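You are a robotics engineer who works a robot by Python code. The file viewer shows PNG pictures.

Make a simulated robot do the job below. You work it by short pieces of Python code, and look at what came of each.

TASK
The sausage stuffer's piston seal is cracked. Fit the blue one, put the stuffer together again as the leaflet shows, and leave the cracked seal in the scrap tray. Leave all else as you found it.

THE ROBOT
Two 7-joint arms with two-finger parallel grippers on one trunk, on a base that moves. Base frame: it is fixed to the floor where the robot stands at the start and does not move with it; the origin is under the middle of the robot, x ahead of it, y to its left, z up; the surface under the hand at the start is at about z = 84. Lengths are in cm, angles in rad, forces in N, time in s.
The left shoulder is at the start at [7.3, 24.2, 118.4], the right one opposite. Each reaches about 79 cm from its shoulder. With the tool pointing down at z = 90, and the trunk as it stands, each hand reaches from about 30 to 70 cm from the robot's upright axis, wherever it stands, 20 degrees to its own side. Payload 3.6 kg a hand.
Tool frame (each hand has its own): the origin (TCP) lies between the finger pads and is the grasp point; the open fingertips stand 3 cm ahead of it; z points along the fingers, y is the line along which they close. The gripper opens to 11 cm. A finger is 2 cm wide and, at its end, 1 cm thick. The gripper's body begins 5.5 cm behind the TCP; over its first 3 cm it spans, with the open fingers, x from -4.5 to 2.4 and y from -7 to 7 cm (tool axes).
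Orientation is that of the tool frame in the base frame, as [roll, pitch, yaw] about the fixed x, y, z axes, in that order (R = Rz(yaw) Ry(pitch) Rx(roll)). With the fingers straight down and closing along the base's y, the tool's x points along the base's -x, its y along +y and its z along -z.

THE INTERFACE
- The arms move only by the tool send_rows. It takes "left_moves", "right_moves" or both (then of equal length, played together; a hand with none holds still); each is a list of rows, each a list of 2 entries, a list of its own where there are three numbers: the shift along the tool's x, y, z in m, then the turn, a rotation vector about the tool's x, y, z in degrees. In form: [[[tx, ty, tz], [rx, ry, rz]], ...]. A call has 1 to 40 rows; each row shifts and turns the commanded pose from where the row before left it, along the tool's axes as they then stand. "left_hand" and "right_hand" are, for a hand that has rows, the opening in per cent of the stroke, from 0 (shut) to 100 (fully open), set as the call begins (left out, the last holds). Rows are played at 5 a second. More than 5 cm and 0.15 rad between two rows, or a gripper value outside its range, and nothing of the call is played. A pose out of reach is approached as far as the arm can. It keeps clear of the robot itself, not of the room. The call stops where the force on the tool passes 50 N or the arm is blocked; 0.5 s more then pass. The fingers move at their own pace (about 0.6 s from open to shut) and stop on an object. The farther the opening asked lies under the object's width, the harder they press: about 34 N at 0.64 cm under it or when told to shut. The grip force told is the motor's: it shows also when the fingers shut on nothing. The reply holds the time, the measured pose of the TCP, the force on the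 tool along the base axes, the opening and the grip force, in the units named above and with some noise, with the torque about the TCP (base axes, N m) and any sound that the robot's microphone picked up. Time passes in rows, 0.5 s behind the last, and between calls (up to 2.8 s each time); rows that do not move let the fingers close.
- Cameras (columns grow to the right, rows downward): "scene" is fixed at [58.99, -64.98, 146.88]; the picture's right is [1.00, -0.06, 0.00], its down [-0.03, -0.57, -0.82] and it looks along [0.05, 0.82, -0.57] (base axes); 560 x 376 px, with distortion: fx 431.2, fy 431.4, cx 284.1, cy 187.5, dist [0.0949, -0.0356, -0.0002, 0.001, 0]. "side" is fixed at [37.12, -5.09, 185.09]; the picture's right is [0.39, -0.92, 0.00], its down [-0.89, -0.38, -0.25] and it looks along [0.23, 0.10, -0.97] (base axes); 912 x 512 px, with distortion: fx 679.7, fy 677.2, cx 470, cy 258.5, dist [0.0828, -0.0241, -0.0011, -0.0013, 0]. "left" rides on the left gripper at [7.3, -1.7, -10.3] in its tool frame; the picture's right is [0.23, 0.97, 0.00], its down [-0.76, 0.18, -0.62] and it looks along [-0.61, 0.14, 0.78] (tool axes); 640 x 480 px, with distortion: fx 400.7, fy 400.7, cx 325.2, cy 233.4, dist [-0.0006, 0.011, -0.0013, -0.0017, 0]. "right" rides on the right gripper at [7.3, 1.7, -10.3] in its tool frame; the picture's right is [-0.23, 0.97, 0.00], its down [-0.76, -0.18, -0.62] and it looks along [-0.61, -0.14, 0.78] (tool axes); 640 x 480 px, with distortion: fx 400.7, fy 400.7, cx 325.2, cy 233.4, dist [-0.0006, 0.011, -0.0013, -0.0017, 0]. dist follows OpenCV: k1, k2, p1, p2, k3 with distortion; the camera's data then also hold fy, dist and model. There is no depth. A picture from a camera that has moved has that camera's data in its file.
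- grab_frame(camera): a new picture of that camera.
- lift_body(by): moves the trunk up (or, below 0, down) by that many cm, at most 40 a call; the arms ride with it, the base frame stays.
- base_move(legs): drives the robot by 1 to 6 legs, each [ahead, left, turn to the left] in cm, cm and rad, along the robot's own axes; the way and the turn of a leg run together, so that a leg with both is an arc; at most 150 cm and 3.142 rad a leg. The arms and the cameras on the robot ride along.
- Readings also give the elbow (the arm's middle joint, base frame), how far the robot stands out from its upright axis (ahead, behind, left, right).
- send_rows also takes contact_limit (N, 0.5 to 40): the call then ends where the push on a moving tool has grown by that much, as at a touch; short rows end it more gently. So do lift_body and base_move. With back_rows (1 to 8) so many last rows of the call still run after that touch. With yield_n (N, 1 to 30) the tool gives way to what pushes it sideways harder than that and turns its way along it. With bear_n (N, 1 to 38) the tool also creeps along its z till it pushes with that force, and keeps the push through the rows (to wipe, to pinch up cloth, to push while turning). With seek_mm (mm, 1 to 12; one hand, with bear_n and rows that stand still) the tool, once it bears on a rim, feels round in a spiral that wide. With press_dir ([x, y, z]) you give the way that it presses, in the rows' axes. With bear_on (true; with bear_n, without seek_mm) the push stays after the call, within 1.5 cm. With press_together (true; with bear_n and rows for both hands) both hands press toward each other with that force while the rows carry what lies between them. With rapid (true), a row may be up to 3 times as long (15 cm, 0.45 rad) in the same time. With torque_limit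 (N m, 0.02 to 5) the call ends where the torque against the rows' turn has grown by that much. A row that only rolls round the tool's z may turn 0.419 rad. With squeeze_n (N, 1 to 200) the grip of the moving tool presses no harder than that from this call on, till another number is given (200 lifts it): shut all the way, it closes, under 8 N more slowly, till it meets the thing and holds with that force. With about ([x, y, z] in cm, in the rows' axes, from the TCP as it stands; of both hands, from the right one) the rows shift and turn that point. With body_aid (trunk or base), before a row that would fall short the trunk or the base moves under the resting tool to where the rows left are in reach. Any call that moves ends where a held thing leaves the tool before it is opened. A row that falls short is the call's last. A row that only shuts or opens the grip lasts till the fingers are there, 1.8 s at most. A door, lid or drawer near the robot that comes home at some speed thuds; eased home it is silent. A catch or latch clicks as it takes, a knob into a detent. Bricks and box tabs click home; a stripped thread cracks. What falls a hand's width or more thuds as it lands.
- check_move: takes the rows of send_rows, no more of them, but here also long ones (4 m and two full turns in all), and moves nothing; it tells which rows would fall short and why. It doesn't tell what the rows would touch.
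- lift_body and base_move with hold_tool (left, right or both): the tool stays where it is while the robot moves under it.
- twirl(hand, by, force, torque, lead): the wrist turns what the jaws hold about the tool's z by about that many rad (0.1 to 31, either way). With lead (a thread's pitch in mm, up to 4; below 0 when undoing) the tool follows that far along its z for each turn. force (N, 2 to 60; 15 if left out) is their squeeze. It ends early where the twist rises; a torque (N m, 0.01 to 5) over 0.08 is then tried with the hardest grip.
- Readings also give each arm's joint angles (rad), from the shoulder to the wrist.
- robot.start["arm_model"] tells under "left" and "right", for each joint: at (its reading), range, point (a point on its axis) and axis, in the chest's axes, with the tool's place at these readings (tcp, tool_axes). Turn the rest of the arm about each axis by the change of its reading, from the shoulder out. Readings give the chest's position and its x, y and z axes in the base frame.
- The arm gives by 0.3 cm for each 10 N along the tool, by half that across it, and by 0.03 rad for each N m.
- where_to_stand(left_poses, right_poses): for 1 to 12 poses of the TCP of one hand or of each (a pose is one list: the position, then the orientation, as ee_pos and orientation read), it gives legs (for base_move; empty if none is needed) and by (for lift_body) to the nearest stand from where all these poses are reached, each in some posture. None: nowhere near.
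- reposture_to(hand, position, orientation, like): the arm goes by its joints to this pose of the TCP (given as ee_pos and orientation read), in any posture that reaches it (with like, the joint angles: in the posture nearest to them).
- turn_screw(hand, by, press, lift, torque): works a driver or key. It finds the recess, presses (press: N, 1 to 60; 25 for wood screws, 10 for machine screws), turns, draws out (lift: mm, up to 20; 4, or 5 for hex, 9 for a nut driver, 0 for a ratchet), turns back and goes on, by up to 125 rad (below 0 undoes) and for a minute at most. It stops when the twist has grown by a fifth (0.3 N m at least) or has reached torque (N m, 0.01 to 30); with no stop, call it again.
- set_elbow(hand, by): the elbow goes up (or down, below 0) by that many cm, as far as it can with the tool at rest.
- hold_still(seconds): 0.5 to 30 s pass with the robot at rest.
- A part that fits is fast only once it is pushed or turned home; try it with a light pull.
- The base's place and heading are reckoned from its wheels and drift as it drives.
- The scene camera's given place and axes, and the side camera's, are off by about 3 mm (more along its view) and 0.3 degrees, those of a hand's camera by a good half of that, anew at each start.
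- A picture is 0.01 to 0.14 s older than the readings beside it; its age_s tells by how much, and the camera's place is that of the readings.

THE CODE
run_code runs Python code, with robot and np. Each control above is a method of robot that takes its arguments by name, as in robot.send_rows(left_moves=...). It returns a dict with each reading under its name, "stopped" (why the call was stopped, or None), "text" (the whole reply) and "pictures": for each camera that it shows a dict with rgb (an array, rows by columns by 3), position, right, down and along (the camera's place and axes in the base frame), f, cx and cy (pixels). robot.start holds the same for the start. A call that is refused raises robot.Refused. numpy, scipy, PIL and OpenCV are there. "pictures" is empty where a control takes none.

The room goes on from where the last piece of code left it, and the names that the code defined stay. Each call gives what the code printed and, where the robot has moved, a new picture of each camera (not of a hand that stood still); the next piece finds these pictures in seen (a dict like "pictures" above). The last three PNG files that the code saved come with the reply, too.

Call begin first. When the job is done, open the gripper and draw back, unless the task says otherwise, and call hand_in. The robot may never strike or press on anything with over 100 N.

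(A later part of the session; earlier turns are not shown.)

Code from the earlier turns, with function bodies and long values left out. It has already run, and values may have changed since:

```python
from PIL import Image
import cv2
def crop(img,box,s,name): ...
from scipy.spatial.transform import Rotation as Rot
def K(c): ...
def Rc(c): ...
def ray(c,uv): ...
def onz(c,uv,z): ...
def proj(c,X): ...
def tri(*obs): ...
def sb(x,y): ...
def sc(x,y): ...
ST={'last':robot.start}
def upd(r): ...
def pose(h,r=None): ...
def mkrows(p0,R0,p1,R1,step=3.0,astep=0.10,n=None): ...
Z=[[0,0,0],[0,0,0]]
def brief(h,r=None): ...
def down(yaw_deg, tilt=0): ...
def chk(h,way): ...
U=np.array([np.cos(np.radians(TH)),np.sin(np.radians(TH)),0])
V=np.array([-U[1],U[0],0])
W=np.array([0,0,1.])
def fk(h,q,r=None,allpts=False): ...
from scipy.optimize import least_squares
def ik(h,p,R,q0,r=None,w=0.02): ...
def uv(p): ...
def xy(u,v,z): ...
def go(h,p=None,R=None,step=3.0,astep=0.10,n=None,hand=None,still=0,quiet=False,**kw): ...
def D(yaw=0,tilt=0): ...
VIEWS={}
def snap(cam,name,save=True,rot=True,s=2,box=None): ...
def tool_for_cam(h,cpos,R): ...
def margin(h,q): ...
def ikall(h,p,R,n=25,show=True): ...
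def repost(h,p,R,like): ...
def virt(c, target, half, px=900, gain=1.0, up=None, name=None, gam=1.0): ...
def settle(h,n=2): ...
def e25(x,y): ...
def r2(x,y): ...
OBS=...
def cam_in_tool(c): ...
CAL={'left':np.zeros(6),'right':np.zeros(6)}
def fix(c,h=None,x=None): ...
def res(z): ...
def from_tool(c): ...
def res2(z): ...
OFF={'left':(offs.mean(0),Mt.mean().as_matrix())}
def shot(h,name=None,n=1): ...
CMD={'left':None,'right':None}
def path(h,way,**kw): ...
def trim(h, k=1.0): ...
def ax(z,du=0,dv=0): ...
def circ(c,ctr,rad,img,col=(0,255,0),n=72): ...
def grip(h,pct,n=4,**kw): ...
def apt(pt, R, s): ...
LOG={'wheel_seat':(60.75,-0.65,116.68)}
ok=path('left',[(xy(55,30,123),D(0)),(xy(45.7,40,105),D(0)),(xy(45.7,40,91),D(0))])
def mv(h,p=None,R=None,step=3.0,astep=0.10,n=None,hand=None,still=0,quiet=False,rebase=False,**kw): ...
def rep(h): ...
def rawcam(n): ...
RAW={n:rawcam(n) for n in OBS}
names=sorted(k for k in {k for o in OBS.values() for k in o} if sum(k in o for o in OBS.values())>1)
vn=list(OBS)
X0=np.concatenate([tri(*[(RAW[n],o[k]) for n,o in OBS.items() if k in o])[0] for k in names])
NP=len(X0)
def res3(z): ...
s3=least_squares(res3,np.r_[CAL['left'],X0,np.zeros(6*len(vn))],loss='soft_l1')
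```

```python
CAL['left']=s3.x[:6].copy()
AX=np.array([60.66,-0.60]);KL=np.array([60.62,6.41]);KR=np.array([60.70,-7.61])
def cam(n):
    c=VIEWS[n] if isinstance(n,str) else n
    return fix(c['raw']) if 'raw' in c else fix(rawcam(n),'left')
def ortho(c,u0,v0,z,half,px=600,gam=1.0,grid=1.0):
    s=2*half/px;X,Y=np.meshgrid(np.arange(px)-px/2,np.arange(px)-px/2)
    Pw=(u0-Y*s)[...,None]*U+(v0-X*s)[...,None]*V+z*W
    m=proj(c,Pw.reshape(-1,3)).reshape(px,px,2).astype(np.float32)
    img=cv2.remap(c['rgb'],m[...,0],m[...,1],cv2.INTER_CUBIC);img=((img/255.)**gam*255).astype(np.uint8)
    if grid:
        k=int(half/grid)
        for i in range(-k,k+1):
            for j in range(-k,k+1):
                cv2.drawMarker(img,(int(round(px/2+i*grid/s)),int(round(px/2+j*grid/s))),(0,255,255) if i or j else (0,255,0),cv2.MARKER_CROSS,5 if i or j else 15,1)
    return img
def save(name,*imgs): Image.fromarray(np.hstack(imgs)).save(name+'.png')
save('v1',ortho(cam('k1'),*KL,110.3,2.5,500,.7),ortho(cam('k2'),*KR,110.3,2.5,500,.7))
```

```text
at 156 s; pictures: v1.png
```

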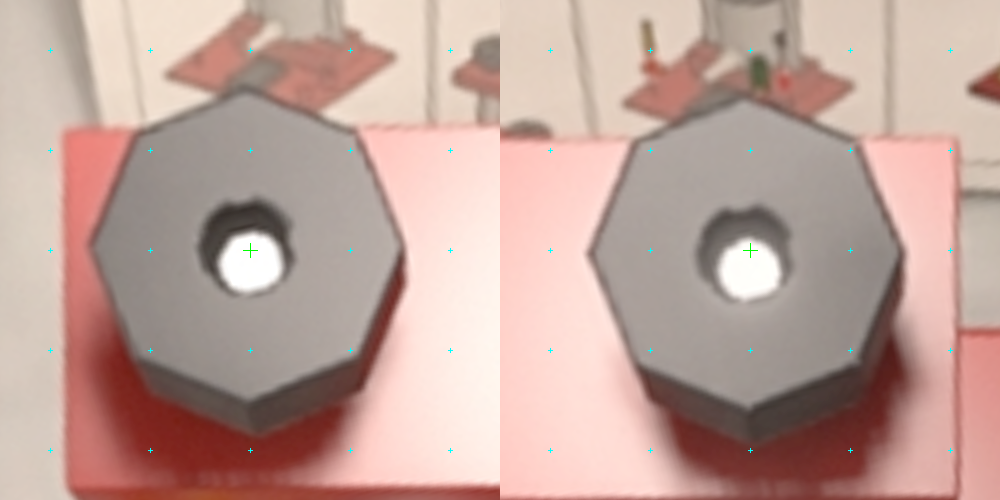

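```python
def fine(h,p,R,tol=.06,it=2):
    for i in range(it):
        mv(h,p,R,still=1,quiet=True);c=shot(h);pm,Rm=c['tool'];e=pm-p;a=np.linalg.norm((Rm*R.inv()).as_rotvec())
        CMD[h]=(p+e*.8,Rot.from_rotvec((Rm*R.inv()).as_rotvec()*.8)*R)
        if np.linalg.norm(e)<tol and a<.004: break
    mv(h,p,R,n=1,still=1)
RK=D(-22)
path('left',[(xy(*KL,120),RK)],hand=45)
fine('left',xy(*KL,114.5),RK)
r=mv('left',xy(*KL,111.9),RK,step=.7,contact_limit=3)
if not r['stopped']:
    grip('left',0,n=7,squeeze_n=20);c=shot('left','kLg');print(uv(c['tool'][0]))
    for k in range(4):
        r=mv('left',CMD['left'][0]+[0,0,.15],n=1,still=2,contact_limit=12)
        if r['stopped'] or r['left_contact_force'][2]<-12: break
    c=shot('left');c2=shot('right');virt(c2,xy(*KL,110),5,name='v1',gam=.7,px=600)
```

```text
l uv=[ 60.69   6.57 120.15] err=[0.07 0.16 0.15] aerr=[-0.1 -0.1 -0. ] F=[-0.7  0.7 -0.3] T=[ 0.    0.01 -0.02] w=4.9 g=0.1 
l uv=[ 60.66   6.44 114.48] err=[ 0.04  0.03 -0.02] aerr=[-0.1  0.  -0.1] F=[-0.7 -0.5  0.1] T=[-0.01 -0.01  0.  ] w=4.9 g=0.1 
l uv=[ 60.64   6.3  111.86] err=[ 0.02 -0.11 -0.04] aerr=[-0.2  0.  -0.1] F=[-0.2 -0.4 -0.5] T=[ 0.03 -0.01  0.  ] w=4.9 g=0.1 
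l uv=[ 60.74   6.41 111.8 ] err=[ 0.12 -0.   -0.1 ] aerr=[-0.2 -0.1  0.3] F=[ 1.3  1.7 -0.6] T=[-0.02 -0.02  0.  ] w=2.92 g=19.9 
[ 60.634   6.397 111.812]
l uv=[ 60.74   6.41 111.8 ] err=[ 0.12 -0.   -0.25] aerr=[-0.2 -0.1  0.3] F=[-0.8  2.3 -2. ] T=[ 0.01 -0.03 -0.03] w=2.92 g=20.2 
l uv=[ 60.75   6.41 111.8 ] err=[ 0.13  0.   -0.4 ] aerr=[-0.1  0.1  0.3] F=[-3.  -0.  -8.5] T=[ 0.   -0.04  0.01] w=2.92 g=19.6 
l uv=[ 60.75   6.41 111.8 ] err=[ 0.13  0.   -0.55] aerr=[-0.1  0.1  0.3] F=[ -3.3  -0.2 -10.8] T=[-0.01 -0.08  0.01] w=2.92 g=20.0 
l uv=[ 60.76   6.42 111.8 ] err=[ 0.14  0.01 -0.7 ] aerr=[-0.1  0.2  0.1] F=[ -2.1  -0.5 -16.3] T=[ 0.01 -0.   -0.03] w=2.92 g=19.6
at 170 s; pictures: scene, left, side, v1.png
```

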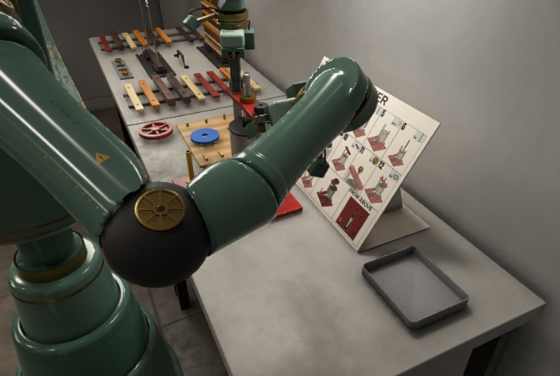

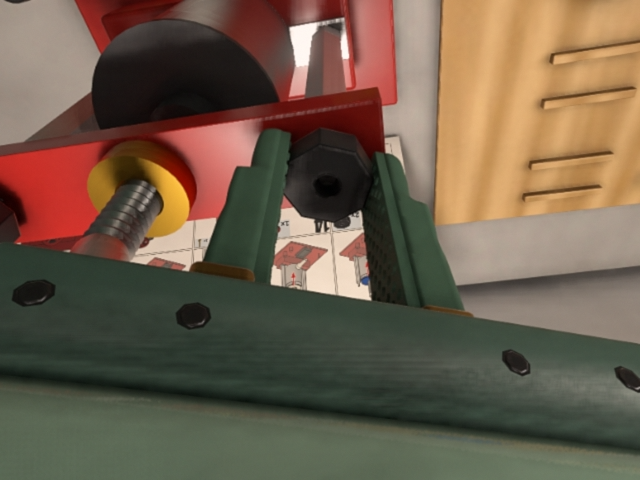

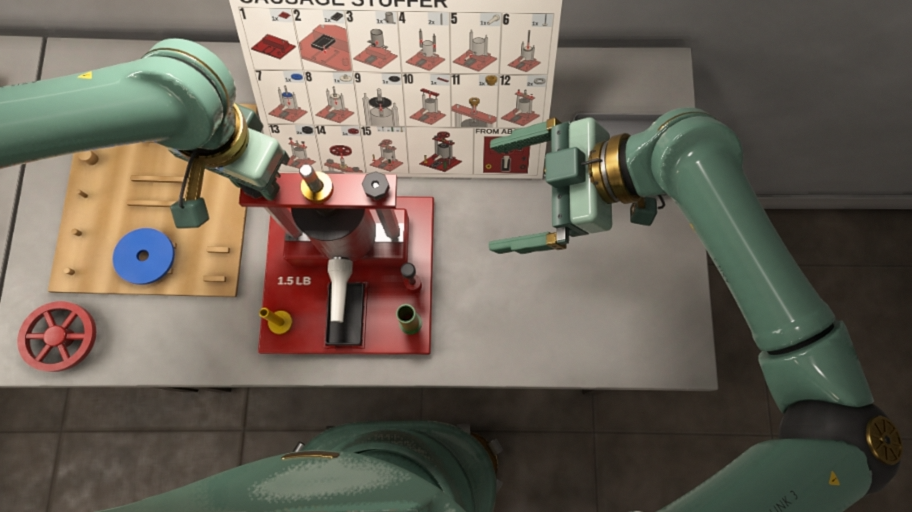

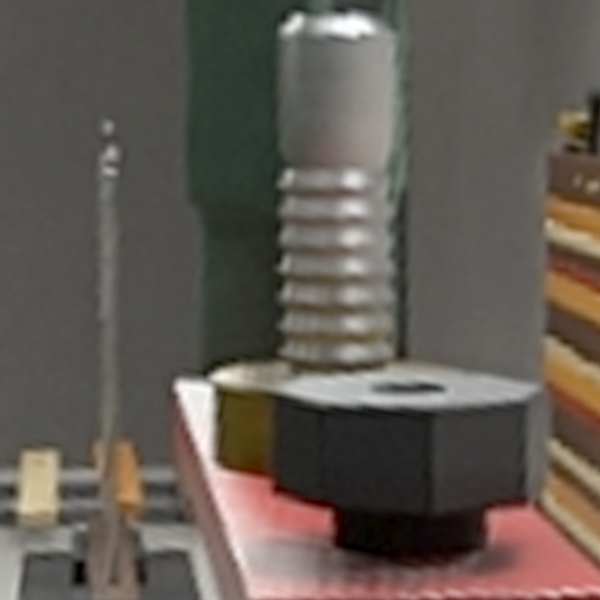

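```python
mv('left',xy(*KL,111.9),RK,step=.2,still=2)
grip('left',0,n=3,squeeze_n=200)
for k in range(4):
    R=Rot.from_euler('z',6,degrees=True)*CMD['left'][1]
    r=mv('left',None,R,n=3,still=2,torque_limit=.5)
    if r['stopped']:break
```

```text
l uv=[ 60.75   6.42 111.8 ] err=[ 0.13  0.01 -0.1 ] aerr=[-0.   0.1  0.2] F=[1.  1.8 0.2] T=[ 0.07  0.1  -0.05] w=2.92 g=19.8 
l uv=[ 60.75   6.41 111.8 ] err=[ 0.13  0.   -0.1 ] aerr=[0.  0.2 0.2] F=[-0.9  3.3  0.3] T=[0. 0. 0.] w=2.87 g=33.5 
l uv=[ 60.76   6.42 111.8 ] err=[ 0.14  0.01 -0.1 ] aerr=[-0.1  0.1  0.1] F=[ 0.9 -0.5  0.3] T=[-0.02 -0.01 -0.08] w=2.87 g=33.4 
l uv=[ 60.75   6.43 111.81] err=[ 0.13  0.02 -0.09] aerr=[-0.1  0.1 -0.1] F=[2.5 0.9 0.2] T=[-0.02 -0.01 -0.02] w=2.87 g=33.3 
l uv=[ 60.76   6.42 111.81] err=[ 0.14  0.01 -0.09] aerr=[-0.   0.  -0.2] F=[-0.1  2.2  0.2] T=[-0.02 -0.03 -0.05] w=2.87 g=33.4 
l uv=[ 60.76   6.43 111.81] err=[ 0.14  0.02 -0.09] aerr=[-0.1 -0.  -0.2] F=[-0.7  1.8  0.3] T=[ 0.   -0.04 -0.03] w=2.87 g=33.2
at 177 s; pictures: scene, left, side
```

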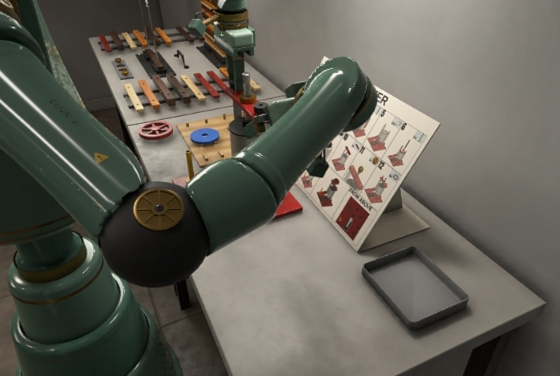

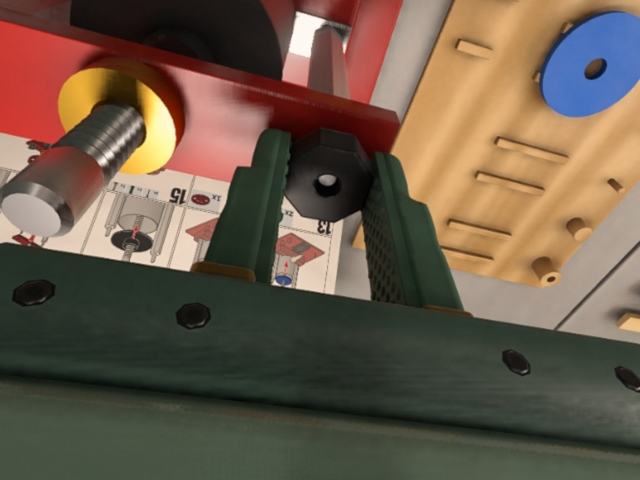

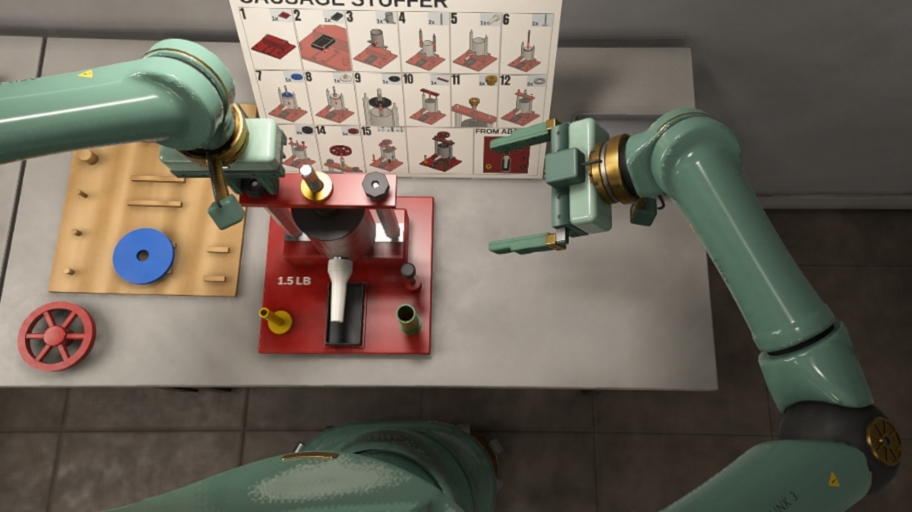

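```python
tot=24
mv('left',xy(*KL,112.0),None,n=1,still=1)
for k in range(3):
    R=Rot.from_euler('z',22,degrees=True)*CMD['left'][1]
    r=mv('left',None,R,n=4,still=2,torque_limit=.5);tot+=22
    if r['stopped']:break
print(tot,ST['last']['left_joint angles']);print([l for l in r['text'].split('\n') if 'allow' in l])
```

```text
l uv=[ 60.76   6.43 111.81] err=[ 0.14  0.02 -0.19] aerr=[-0.1 -0.  -0.2] F=[-1.   3.6 -4.6] T=[-0.04 -0.07 -0.04] w=2.87 g=33.6 
l uv=[ 60.76   6.45 111.81] err=[ 0.14  0.04 -0.19] aerr=[-0.2  0.   0.2] F=[-0.7  2.7 -3.7] T=[ 0.01 -0.01 -0.05] w=2.87 g=33.3 
l uv=[ 60.74   6.46 111.82] err=[ 0.12  0.05 -0.18] aerr=[-0.2 -0.   0.4] F=[-0.9  2.8 -3. ] T=[-0.01 -0.01 -0.05] w=2.87 g=33.2 
l uv=[ 60.72   6.47 111.82] err=[ 0.1   0.06 -0.18] aerr=[-0.  -0.2  0.1] F=[ 0.4  5.7 -2.7] T=[ 0.02  0.   -0.05] w=2.87 g=33.2 
90 [1.871, 0.326, -2.035, 1.644, 2.201, -1.4, 2.777]
["left joints allow a turn about the tool's z of: [6.283, -0.698]"]
at 181 s; pictures: scene, left, side
```

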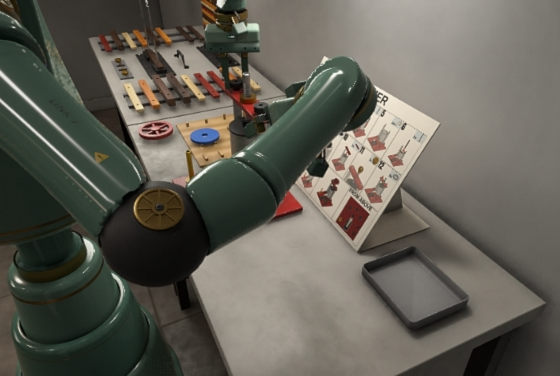

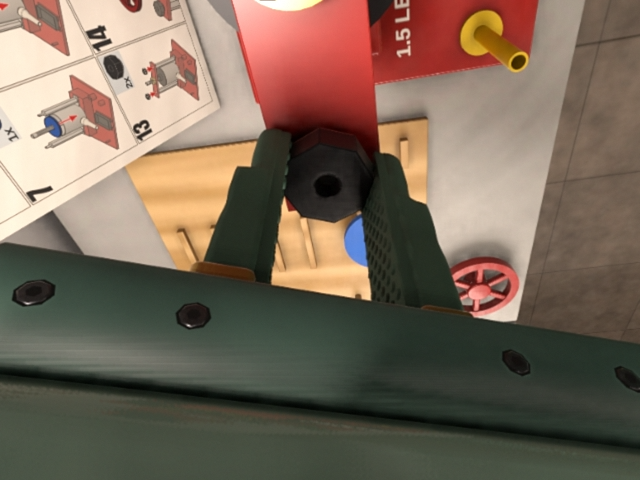

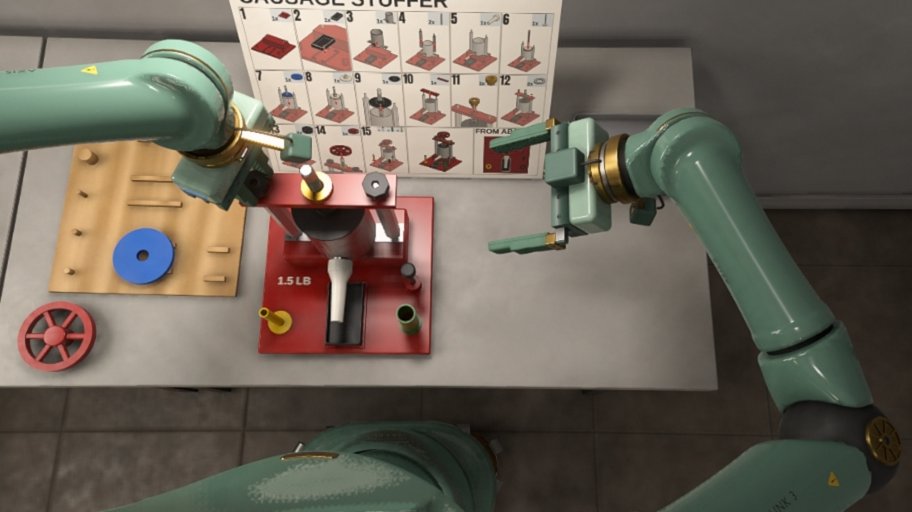

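```python
def roll(h,ccw,dz=0,per=8.0,still=0,quiet=False,hand=None,**kw):
    # turn about the tool's z (ccw seen from behind the hand), rising dz
    n=int(np.ceil(abs(ccw)/per));p,R=CMD[h]
    rows=[[[0,0,-dz/100/n],[0,0,-ccw/n]]]*n+[Z]*still
    a={h+'_moves':rows}
    if hand is not None:a[h+'_hand']=hand
    r=upd(robot.send_rows(**a,**kw))
    CMD[h]=(p+R.apply([0,0,-dz]),R*Rot.from_euler('z',-ccw,degrees=True))
    if r['stopped']: CMD[h]=None
    if not quiet or r['stopped']:rep(h)
    return r
def yawof(h):
    x=pose(h)[1].apply([-1,0,0]);return np.degrees(np.arctan2(x@V,x@U))
mv('left',xy(*KL,111.9),None,n=1,still=1,quiet=True)
grip('left',38,n=3,quiet=True)
roll('left',-270,per=18,still=1)
fine('left',xy(*KL,111.85),D(-202))
grip('left',0,n=5)
mv('left',xy(*KL,111.95),None,n=1,still=1)
for k in range(6):
    r=roll('left',45,dz=.015,still=2,torque_limit=.5);tot+=45
    if r['stopped'] or r['left_ee_pos'][2]>112.3:break
print(tot,yawof('left'))
```

```text
l uv=[ 60.5    6.19 111.92] err=[-0.12 -0.22  0.02] aerr=[ 0.1  0.1 -0.2] F=[-0.   0.8  0.2] T=[-0.01  0.02 -0.02] w=4.19 g=0.1 
l uv=[ 60.62   6.34 111.75] err=[ 0.   -0.07 -0.1 ] aerr=[-0.   0.1 -0.2] F=[ 0.2  0.1 -0.3] T=[-0.01  0.   -0.01] w=4.19 g=0.0 
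l uv=[ 60.67   6.45 111.66] err=[ 0.05  0.04 -0.19] aerr=[ 0.1 -0.1  0.1] F=[2.2 0.8 2.4] T=[ 0.03 -0.08  0.02] w=2.89 g=33.8 
l uv=[ 60.67   6.45 111.66] err=[ 0.05  0.04 -0.29] aerr=[ 0.1 -0.1  0.1] F=[ 1.9  1.2 -0.9] T=[ 0.04 -0.06  0.03] w=2.89 g=33.9 
l uv=[ 60.68   6.46 111.68] err=[ 0.06  0.05 -0.28] aerr=[-0.  -0.   0.2] F=[ 0.9 -0.8  0.3] T=[ 0.   -0.04 -0.03] w=2.89 g=34.0 
l uv=[ 60.67   6.46 111.69] err=[ 0.05  0.05 -0.29] aerr=[-0.1  0.  -0. ] F=[ 1.2 -0.7  0.2] T=[-0.02 -0.04 -0.03] w=2.89 g=34.0 
l uv=[ 60.67   6.46 111.71] err=[ 0.05  0.05 -0.29] aerr=[-0.1  0.1  0.3] F=[ 1.2 -1.3  0.3] T=[0.01 0.02 0.  ] w=2.89 g=33.9 
l uv=[ 60.62   6.42 111.79] err=[-0.    0.01 -0.22] aerr=[-0.1  0.1  0.3] F=[ 1.1 -1.  -1.2] T=[-0.01  0.04  0.  ] w=2.89 g=33.8 
l uv=[ 60.62   6.42 111.81] err=[-0.    0.01 -0.22] aerr=[-0.1  0.   0. ] F=[ 1.  -1.1  0.3] T=[-0.02 -0.03  0.  ] w=2.89 g=33.7 
l uv=[ 60.61   6.41 111.83] err=[-0.01 -0.   -0.21] aerr=[-0.  -0.1 -0.1] F=[ 0.9 -0.9 -0.1] T=[-0.02 -0.04 -0.04] w=2.89 g=34.1 
360 67.89047129813085
at 201 s; pictures: scene, side
```

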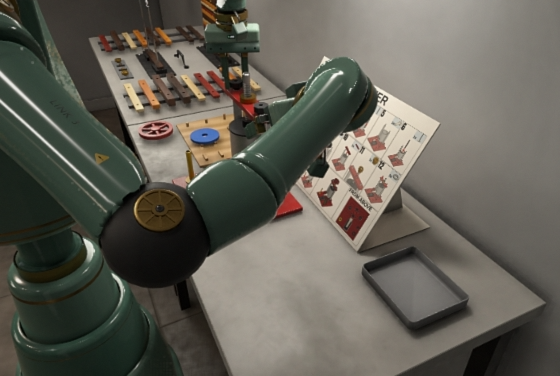

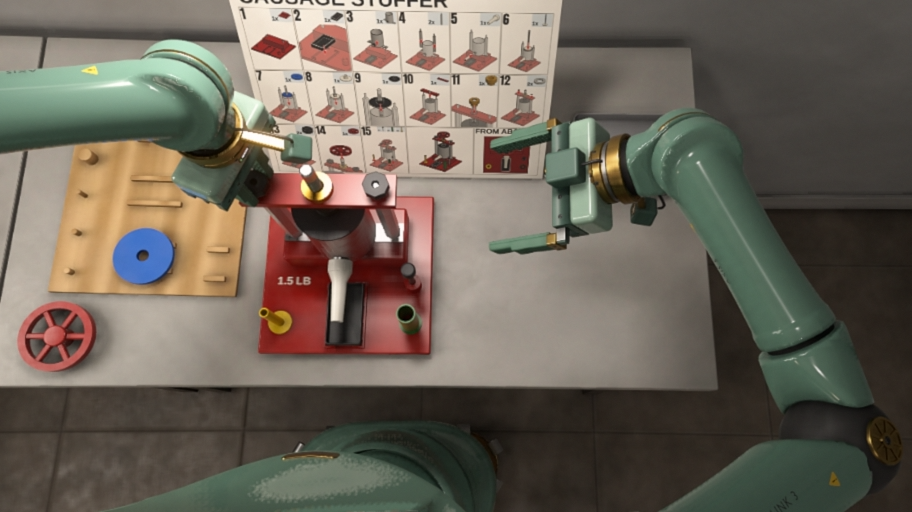

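```python
def Fz(h): return ST['last'][h+'_contact_force'][2]
def pulltest(h,d=.3):
    p=CMD[h][0].copy();z0=pose(h)[0][2];f0=Fz(h)
    mv(h,p+[0,0,d],None,n=2,still=3,quiet=True);f=Fz(h);z1=pose(h)[0][2]
    free=f>-2.5
    print(f'  pull: F {f0}->{f}, z {z0}->{z1}',[l for l in ST['last']['text'].split('\n') if 'heard' in l])
    if not free: mv(h,p,None,n=2,still=1,quiet=True)
    return free
def undo_stroke(h,K,zc,y0=-202,sweep=270):
    grip(h,38,n=3,quiet=True)
    roll(h,-sweep,per=18,still=1,quiet=True)
    fine(h,xy(*K,zc),D(y0),tol=.1,it=1)
    grip(h,0,n=5,quiet=True)
    r=roll(h,sweep,dz=.125*sweep/360+.05,per=8,still=2,torque_limit=.5)
    return r
zc=111.8+.125
free=pulltest('left')
for i in range(3):
    if free:break
    r=undo_stroke('left',KL,zc);tot+=270;zc+=.094
    if r['stopped']:break
    free=pulltest('left')
print(tot,free)
```

```text
pull: F -0.1->-6.6, z 111.83->111.83 []
l uv=[ 60.41   6.41 111.71] err=[-0.21 -0.   -0.22] aerr=[-0.2 -0.  -0.2] F=[0.2 0.  0.1] T=[-0.03  0.02  0.01] w=4.18 g=0.1 
l uv=[ 60.59   6.34 111.8 ] err=[-0.03 -0.07 -0.27] aerr=[0.  0.2 0.1] F=[1.6 3.1 4.5] T=[-0.02  0.07 -0.04] w=2.85 g=34.1 
  pull: F 4.5->-3.7, z 111.8->111.8 []
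l uv=[ 60.62   6.34 112.1 ] err=[ 0.   -0.07  0.08] aerr=[-0.   0.1  0. ] F=[1.3 0.4 0.3] T=[0.02 0.01 0.01] w=4.16 g=0.1 
l uv=[ 60.53   6.44 112.17] err=[-0.09  0.03  0.01] aerr=[ 0.1 -0.2 -0.3] F=[ 1.5 -1.1  1.1] T=[-0.04 -0.02  0.  ] w=2.87 g=34.1 
  pull: F 1.1->-4.6, z 112.17->112.17 []
l uv=[ 60.55   6.42 111.98] err=[-0.07  0.01 -0.13] aerr=[ 0.  -0.4 -0.2] F=[-0.3 -0.2  0.2] T=[-0.02 -0.04 -0.04] w=4.15 g=0.0 
l uv=[ 60.66   6.32 112.14] err=[ 0.04 -0.09 -0.12] aerr=[ 0.1 -0.2 -0.1] F=[-0.6  0.   4.5] T=[ 0.    0.03 -0.02] w=2.86 g=34.2 
  pull: F 4.5->-4.5, z 112.14->112.14 []
1170 False
at 255 s; pictures: scene, side
```

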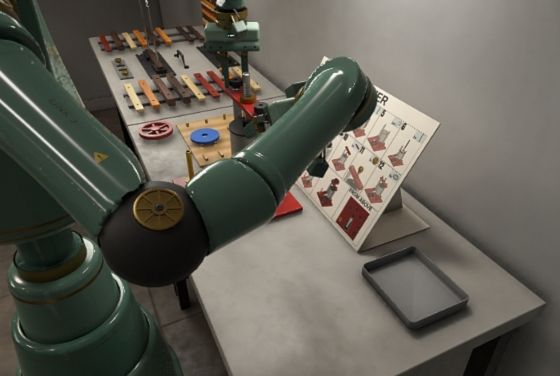

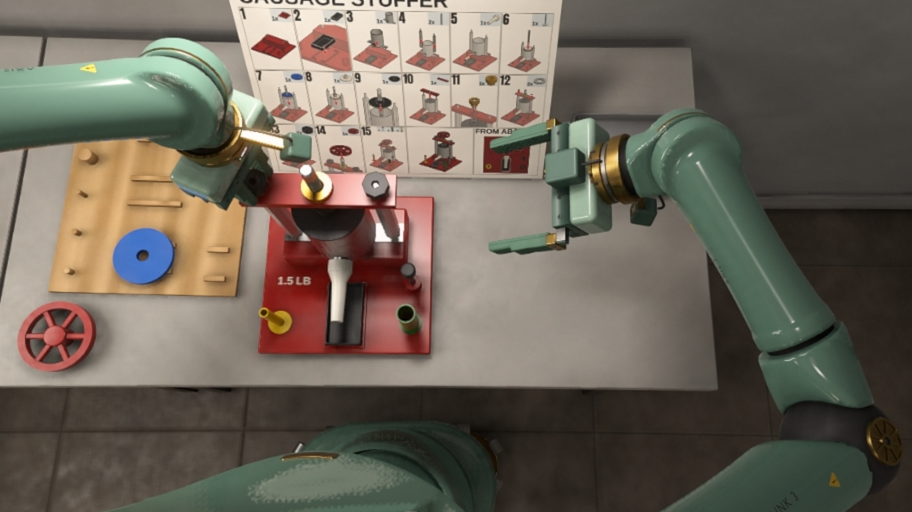

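```python
OBSP=(xy(52,-16,112),D(52,66))
path('right',[OBSP])
c2=shot('right');virt(c2,xy(*KL,110),4,name='v1',gam=.7,px=600);virt(c2,xy(*KR,110),4,name='v2',gam=.7,px=600)
```

```text
r uv=[ 51.95 -15.9  112.13] err=[-0.05  0.1   0.13] aerr=[ 0.1  0.1 -0.4] F=[-0.2 -0.   0.3] T=[-0.02  0.01 -0.02] w=11.0 g=0.0
at 257 s; pictures: scene, right, side, v1.png, v2.png
```

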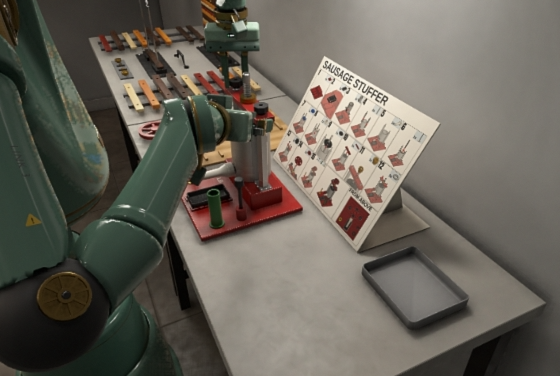

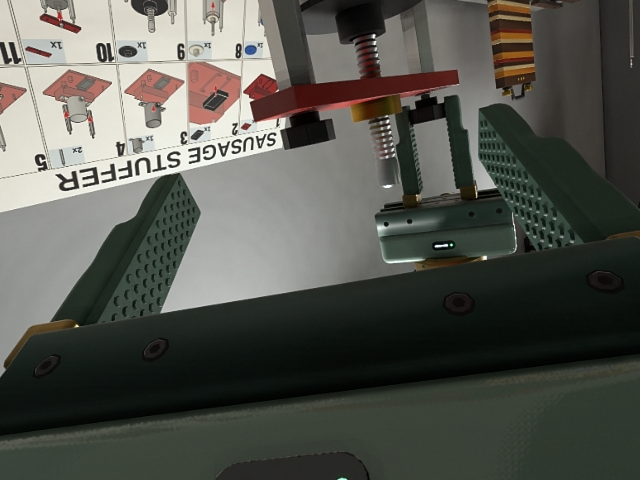

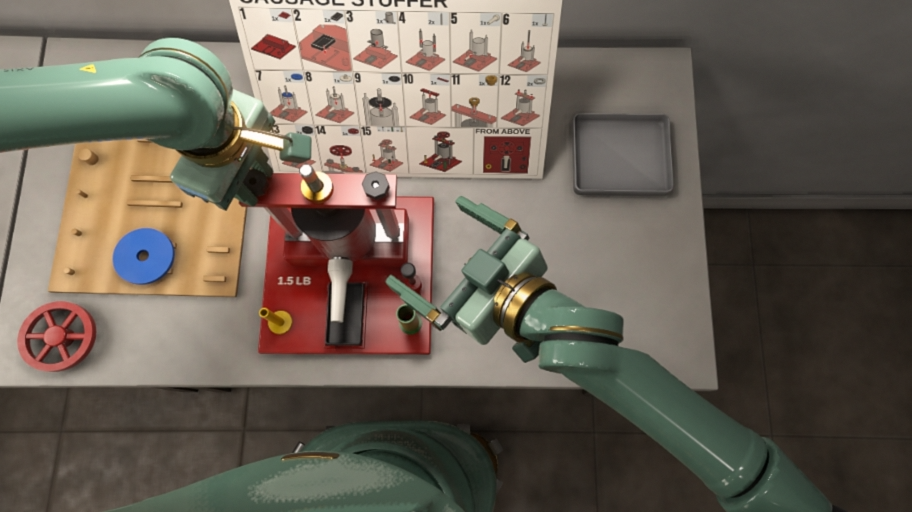

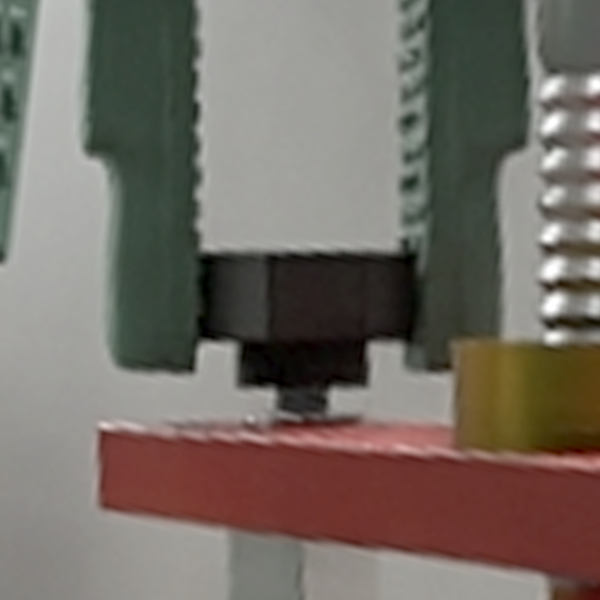

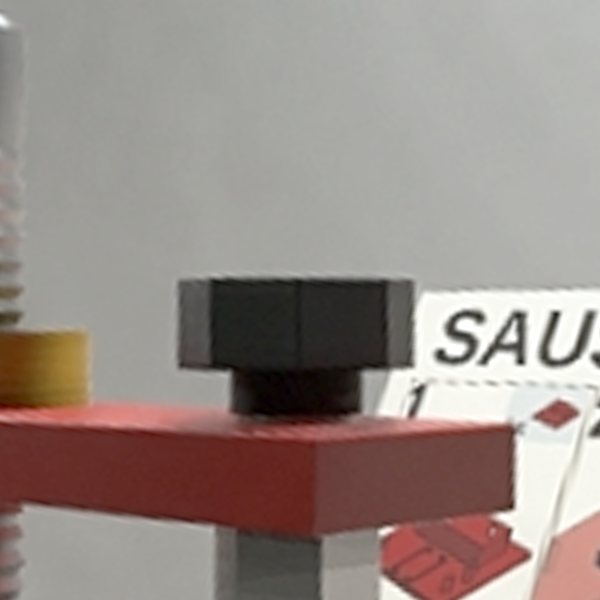

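```python
def pulltest(h,d=.25):
    p=CMD[h][0].copy();z0=pose(h)[0][2];f0=Fz(h);free=True
    for k in(1,2,3):
        mv(h,p+[0,0,d*k],None,n=1,still=3,quiet=True);f=Fz(h);z1=pose(h)[0][2]
        if f<-3: free=False;break
    print(f'  pull: F {f0}->{f}, z {z0}->{z1}',[l for l in ST['last']['text'].split('\n') if 'heard' in l])
    if not free: mv(h,p,None,n=1,still=1,quiet=True)
    return free
def undo_stroke(h,K,zc,y0=-202,sweep=270):
    grip(h,38,n=3,quiet=True)
    roll(h,-sweep,per=18,still=1,quiet=True)
    p=xy(*K,zc);c=shot(h);e=c['tool'][0]-p
    CMD[h]=(p+.6*e if abs(e).max()<.5 else pose(h)[0],Rot.from_rotvec((c['tool'][1]*CMD[h][1].inv()).as_rotvec()*.6)*CMD[h][1]);mv(h,p,D(y0),n=1,still=1,quiet=True)
    grip(h,0,n=5,quiet=True)
    return roll(h,sweep,dz=.125*sweep/360+.1,per=8,still=2,torque_limit=.5)
for i in range(13):
    r=undo_stroke('left',KL,zc);tot+=270;zc+=.094
    if r['stopped']:break
    free=pulltest('left')
    if free:break
print(tot,free)
c2=shot('right');virt(c2,xy(*KL,110),4,name='v1',gam=.7,px=600)
```

```text
l uv=[ 60.64   6.39 112.23] err=[ 0.02 -0.02 -0.17] aerr=[ 0.   0.2 -0.1] F=[-3.   0.4 -4.3] T=[ 0.07 -0.07 -0.01] w=2.86 g=33.9 
  pull: F -4.3->-12.1, z 112.23->112.23 []
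l uv=[ 60.56   6.34 112.76] err=[-0.06 -0.07  0.27] aerr=[ 0.3 -0.2  0.1] F=[ 2.  2. -1.] T=[ 0.05 -0.05  0.01] w=2.86 g=33.9 
  pull: F -1.0->-0.4, z 112.76->113.49 []
1710 True
at 291 s; pictures: scene, left, side, v1.png
```

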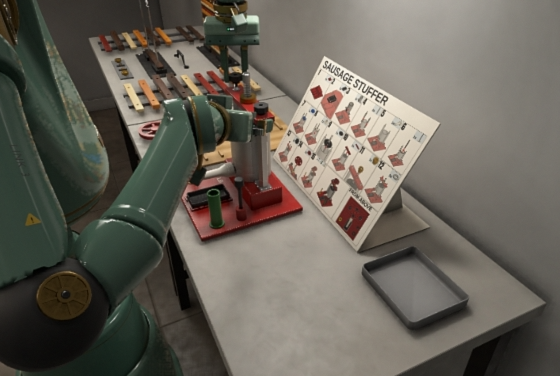

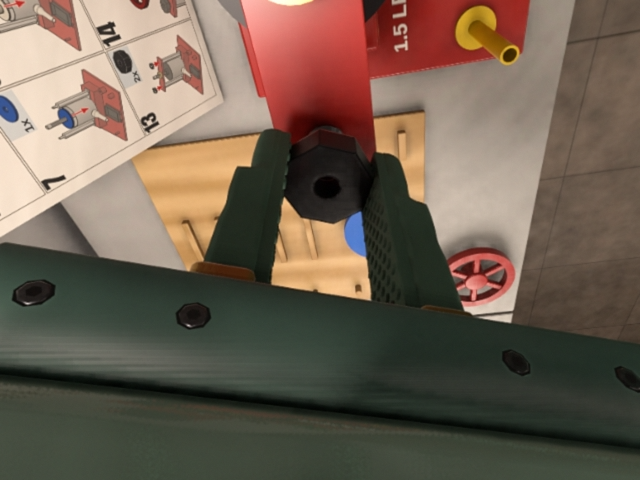

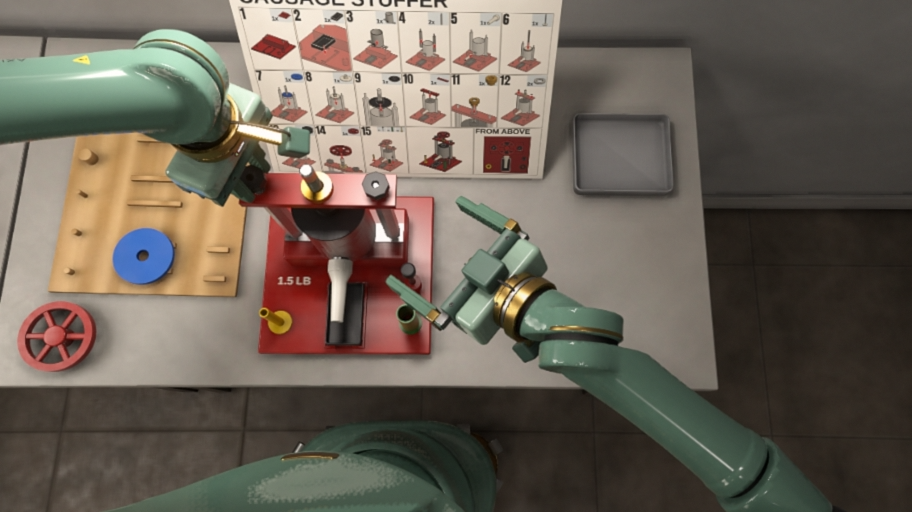

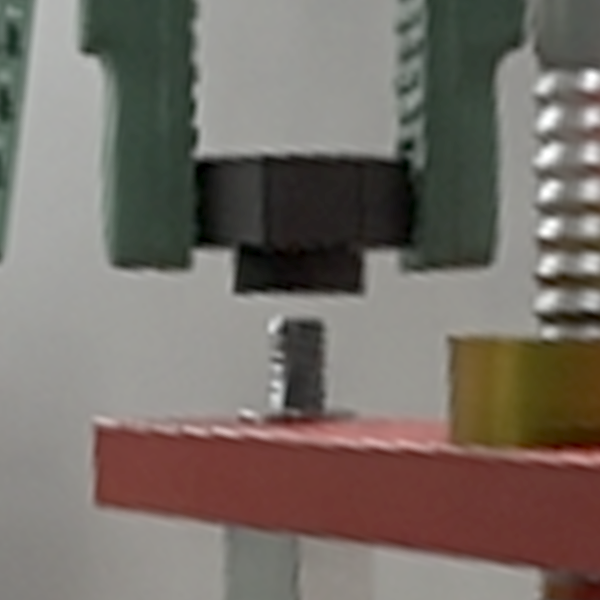

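```python
mv('left',xy(*KL,119),None,step=2,quiet=True);roll('left',-90,per=15,quiet=True)
mv('left',xy(64,20,116),D(-22),quiet=True)
r=upd(robot.lift_body(by=-8,hold_tool='both'));print(r['chest position'],r['chest axes'][0],r['stopped'],uv(r['right_elbow']),uv(r['left_elbow']),r['stands out']);rep('left');rep('right')
CMD['left']=None;CMD['right']=None
PK={'kL':(69,20.5)}
if path('left',[(xy(*PK['kL'],100),D(-22)),(xy(*PK['kL'],90.5),D(-22))]):
    fine('left',xy(*PK['kL'],89.5),D(-22),tol=.1)
    r=mv('left',xy(*PK['kL'],87.5),step=.15,contact_limit=2.5)
    c=shot('left');print(uv(c['tool'][0]))
```

```text
[16.79, 4.85, 132.17] [0.9095, 0.4122, -0.0539] None [ 23.601 -51.883 114.42 ] [ 43.971  40.567 135.25 ] [54.6, 32.5, 48.8, 57.5]
l uv=[ 63.96  19.96 116.3 ] err=[-0.04 -0.04  0.3 ] aerr=[0.4 0.2 0. ] F=[-0.1  0.3 -0.4] T=[-0.    0.02  0.01] w=2.86 g=33.6 ['right hand out of reach, approached as far as the arm can: row 1']
r uv=[ 51.93 -16.14 112.35] err=[-0.07 -0.14  0.35] aerr=[ 0.   0.  -0.4] F=[0.4 0.5 0.3] T=[-0.   -0.03  0.04] w=11.0 g=0.1 ['right hand out of reach, approached as far as the arm can: row 1']
l uv=[69.08 20.13 90.4 ] err=[ 0.08 -0.37 -0.1 ] aerr=[ 0.  -0.1 -0. ] F=[-0.3  0.  -0.3] T=[-0.04 -0.01  0.  ] w=2.86 g=33.4 
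l uv=[69.11 20.52 89.57] err=[0.11 0.02 0.07] aerr=[-0.1 -0.   0.1] F=[-0.8 -0.3 -0.1] T=[0.   0.   0.01] w=2.86 g=33.3 
l uv=[69.06 20.57 88.08] err=[0.06 0.07 0.  ] aerr=[-0.1 -0.  -0. ] F=[0.3 0.7 2.1] T=[0.   0.01 0.  ] w=2.86 g=34.0 TOUCH 
[68.952 20.537 88.125]
at 306 s; pictures: scene, left, side
```

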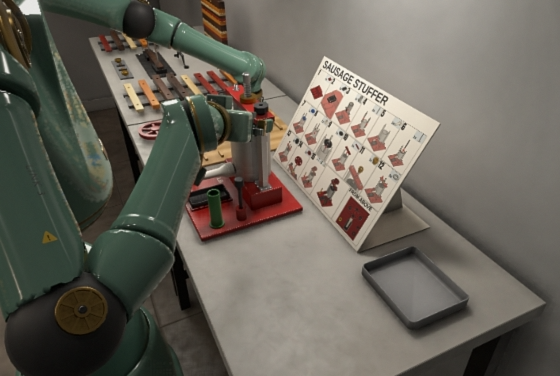

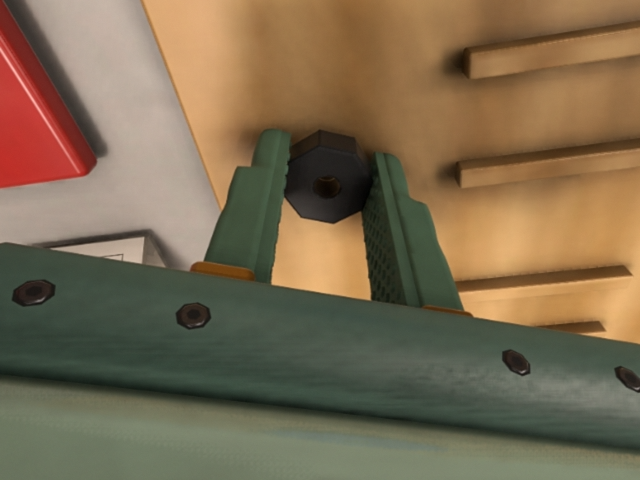

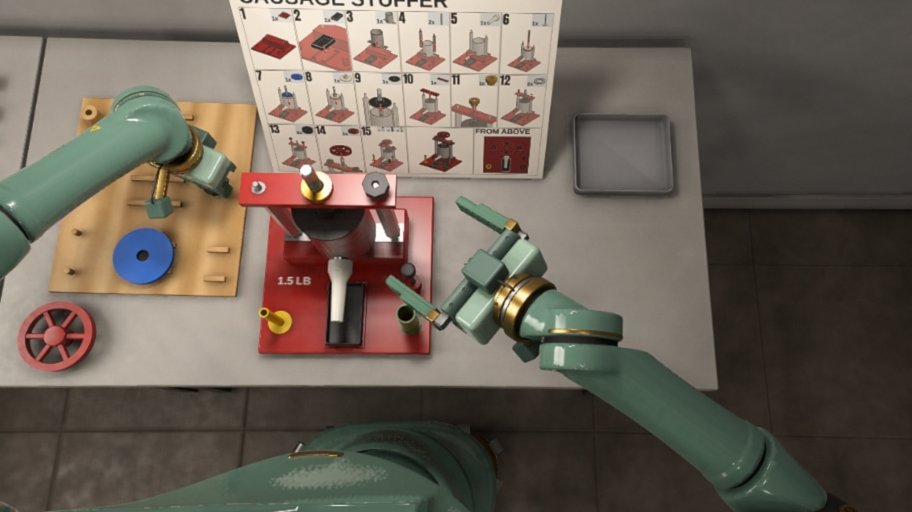

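```python
mv('left',CMD['left'][0]+[0,0,.03],n=1,still=1,quiet=True)
grip('left',42,n=4);PK['kL']=(69.02,20.54,88.1,-22)
mv('left',CMD['left'][0]+[0,0,4],step=1.5,quiet=True);c=shot('left','pk_kL');save('v1',ortho(c,*PK['kL'][:2],86.55,2.5,500,.7))
path('left',[(xy(66,21,120),D(-22)),(xy(*KR,120),D(-22))])
fine('left',xy(*KR,114.5),RK)
r=mv('left',xy(*KR,111.85),RK,step=.7,contact_limit=3)
if not r['stopped']:
    grip('left',0,n=5);c=shot('left','kRg');print(uv(c['tool'][0]))
    tot=0
    for k in range(3):
        r=roll('left',3,per=1,still=2,torque_limit=.5);tot+=3
    r=roll('left',81,dz=.08,still=2,torque_limit=.5);tot+=81
```

```text
l uv=[69.19 20.6  88.05] err=[ 0.19  0.1  -0.06] aerr=[-0.1 -0.   0.1] F=[-0.4 -0.   0.1] T=[-0.01  0.   -0.01] w=4.68 g=0.0 
l uv=[ 60.82  -7.59 119.91] err=[ 0.12  0.02 -0.09] aerr=[ 0.2 -0.1 -0.1] F=[-0.6  0.8  0.3] T=[-0.01 -0.01 -0.01] w=4.68 g=0.0 
l uv=[ 60.75  -7.71 114.49] err=[ 0.05 -0.1  -0.01] aerr=[-0.1 -0.  -0. ] F=[-0.8 -0.8  0.2] T=[ 0.03 -0.    0.05] w=4.68 g=0.2 
l uv=[ 60.66  -7.57 112.02] err=[-0.04  0.04  0.17] aerr=[-0.1 -0.  -0. ] F=[1.1 0.2 0. ] T=[0.06 0.01 0.  ] w=4.68 g=0.0 
l uv=[ 60.69  -7.55 112.02] err=[-0.01  0.06  0.17] aerr=[ 0.  -0.1 -0. ] F=[2.7 1.6 1.7] T=[-0.02 -0.02 -0.01] w=2.85 g=34.1 
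[ 60.631  -7.605 112.042]
l uv=[ 60.7   -7.54 112.02] err=[-0.    0.07  0.17] aerr=[-0.1 -0.  -0.5] F=[-0.3  1.4  0.9] T=[ 0.01 -0.02 -0.07] w=2.85 g=34.2 
l uv=[ 60.7   -7.54 112.02] err=[-0.    0.07  0.17] aerr=[-0.  -0.2 -0.4] F=[-1.2  0.6  2. ] T=[-0.   -0.01 -0.03] w=2.85 g=34.3 
l uv=[ 60.7   -7.54 112.02] err=[-0.    0.07  0.17] aerr=[-0.1 -0.  -0.5] F=[-1.3  0.2 -0.6] T=[-0.04 -0.04 -0.08] w=2.85 g=34.0 
l uv=[ 60.7   -7.56 112.04] err=[0.   0.05 0.11] aerr=[ 0.1  0.  -0.1] F=[-1.4  1.1 -0.1] T=[ 0.02 -0.02 -0.01] w=2.85 g=34.2
at 327 s; pictures: scene, left, side, v1.png
```

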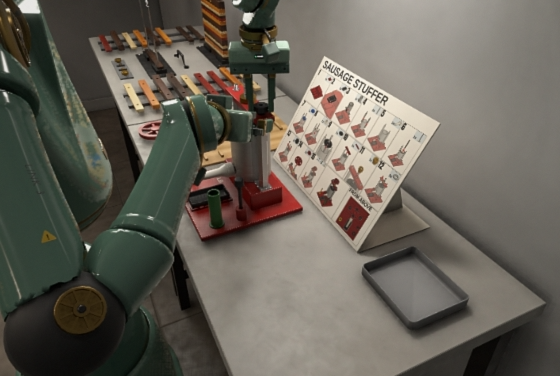

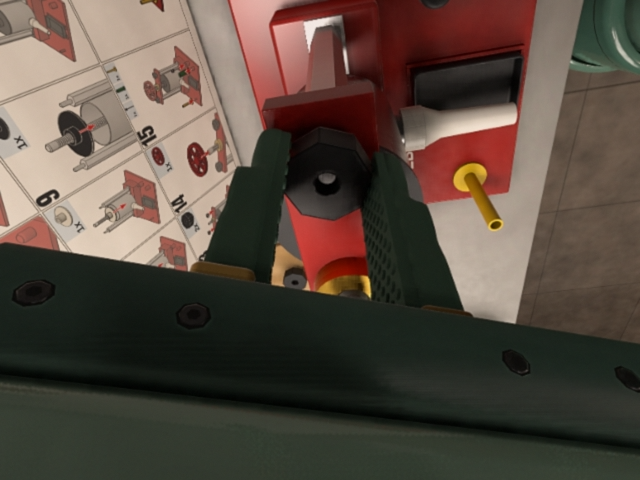

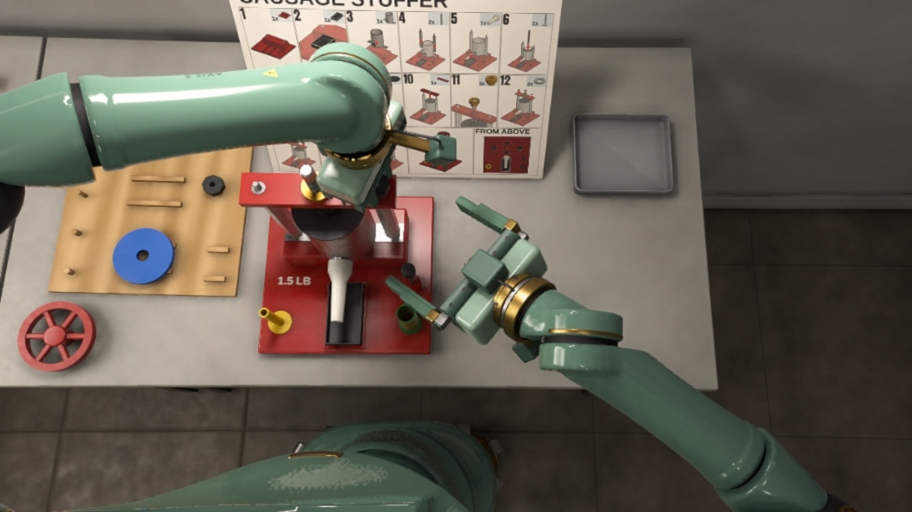

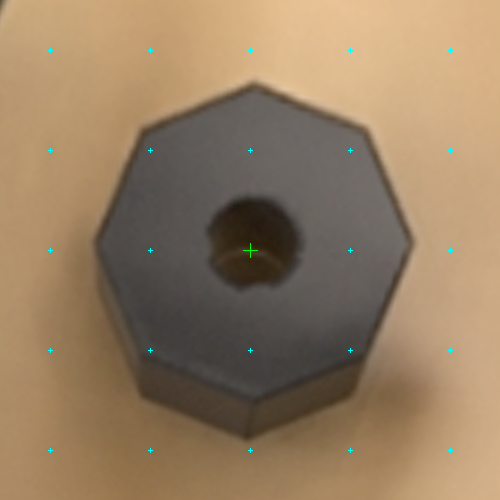

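```python
zc=111.85
for i in range(9):
    r=undo_stroke('left',KR,zc);tot+=270;zc+=.094
    if r['stopped']:break
    free=pulltest('left') if tot>1000 else False
    if free:break
print(tot,free)
c2=shot('right');virt(c2,xy(*KR,110),4,name='v1',gam=.7,px=600)
```

```text
l uv=[ 60.75  -7.51 111.98] err=[ 0.05  0.1  -0.06] aerr=[-0.1  0.1  0. ] F=[ 2.2  1.4 -3.5] T=[ 0.    0.   -0.02] w=2.89 g=34.1 
l uv=[ 60.78  -7.53 112.26] err=[0.08 0.08 0.12] aerr=[ 0.1 -0.1 -0.1] F=[ 3.3  3.5 -3.4] T=[-0.04 -0.05 -0.07] w=2.87 g=34.0 
l uv=[ 60.82  -7.5  112.32] err=[0.12 0.11 0.09] aerr=[ 0.  -0.1 -0.1] F=[ 2.7  3.1 -1.8] T=[-0.03 -0.04 -0.03] w=2.89 g=33.7 
l uv=[ 60.53  -7.77 112.27] err=[-0.17 -0.16 -0.06] aerr=[-0.1  0.   0. ] F=[-2.3  1.6 -5.8] T=[ 0.01 -0.05  0.  ] w=2.87 g=33.6 
  pull: F -5.8->-13.3, z 112.27->112.28 []
l uv=[ 60.67  -7.62 112.34] err=[-0.03 -0.01 -0.08] aerr=[ 0.1 -0.1  0. ] F=[-0.6  4.5 -4.7] T=[-0.07 -0.06 -0.03] w=2.88 g=33.8 
  pull: F -4.7->-11.6, z 112.34->112.34 []
l uv=[ 60.77  -7.6  112.8 ] err=[0.07 0.01 0.29] aerr=[ 0.5 -0.1 -0.2] F=[ 0.6  0.3 -0.5] T=[0. 0. 0.] w=2.83 g=34.0 
  pull: F -0.5->-0.1, z 112.8->113.59 []
1710 True
at 422 s; pictures: scene, left, side, v1.png
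```

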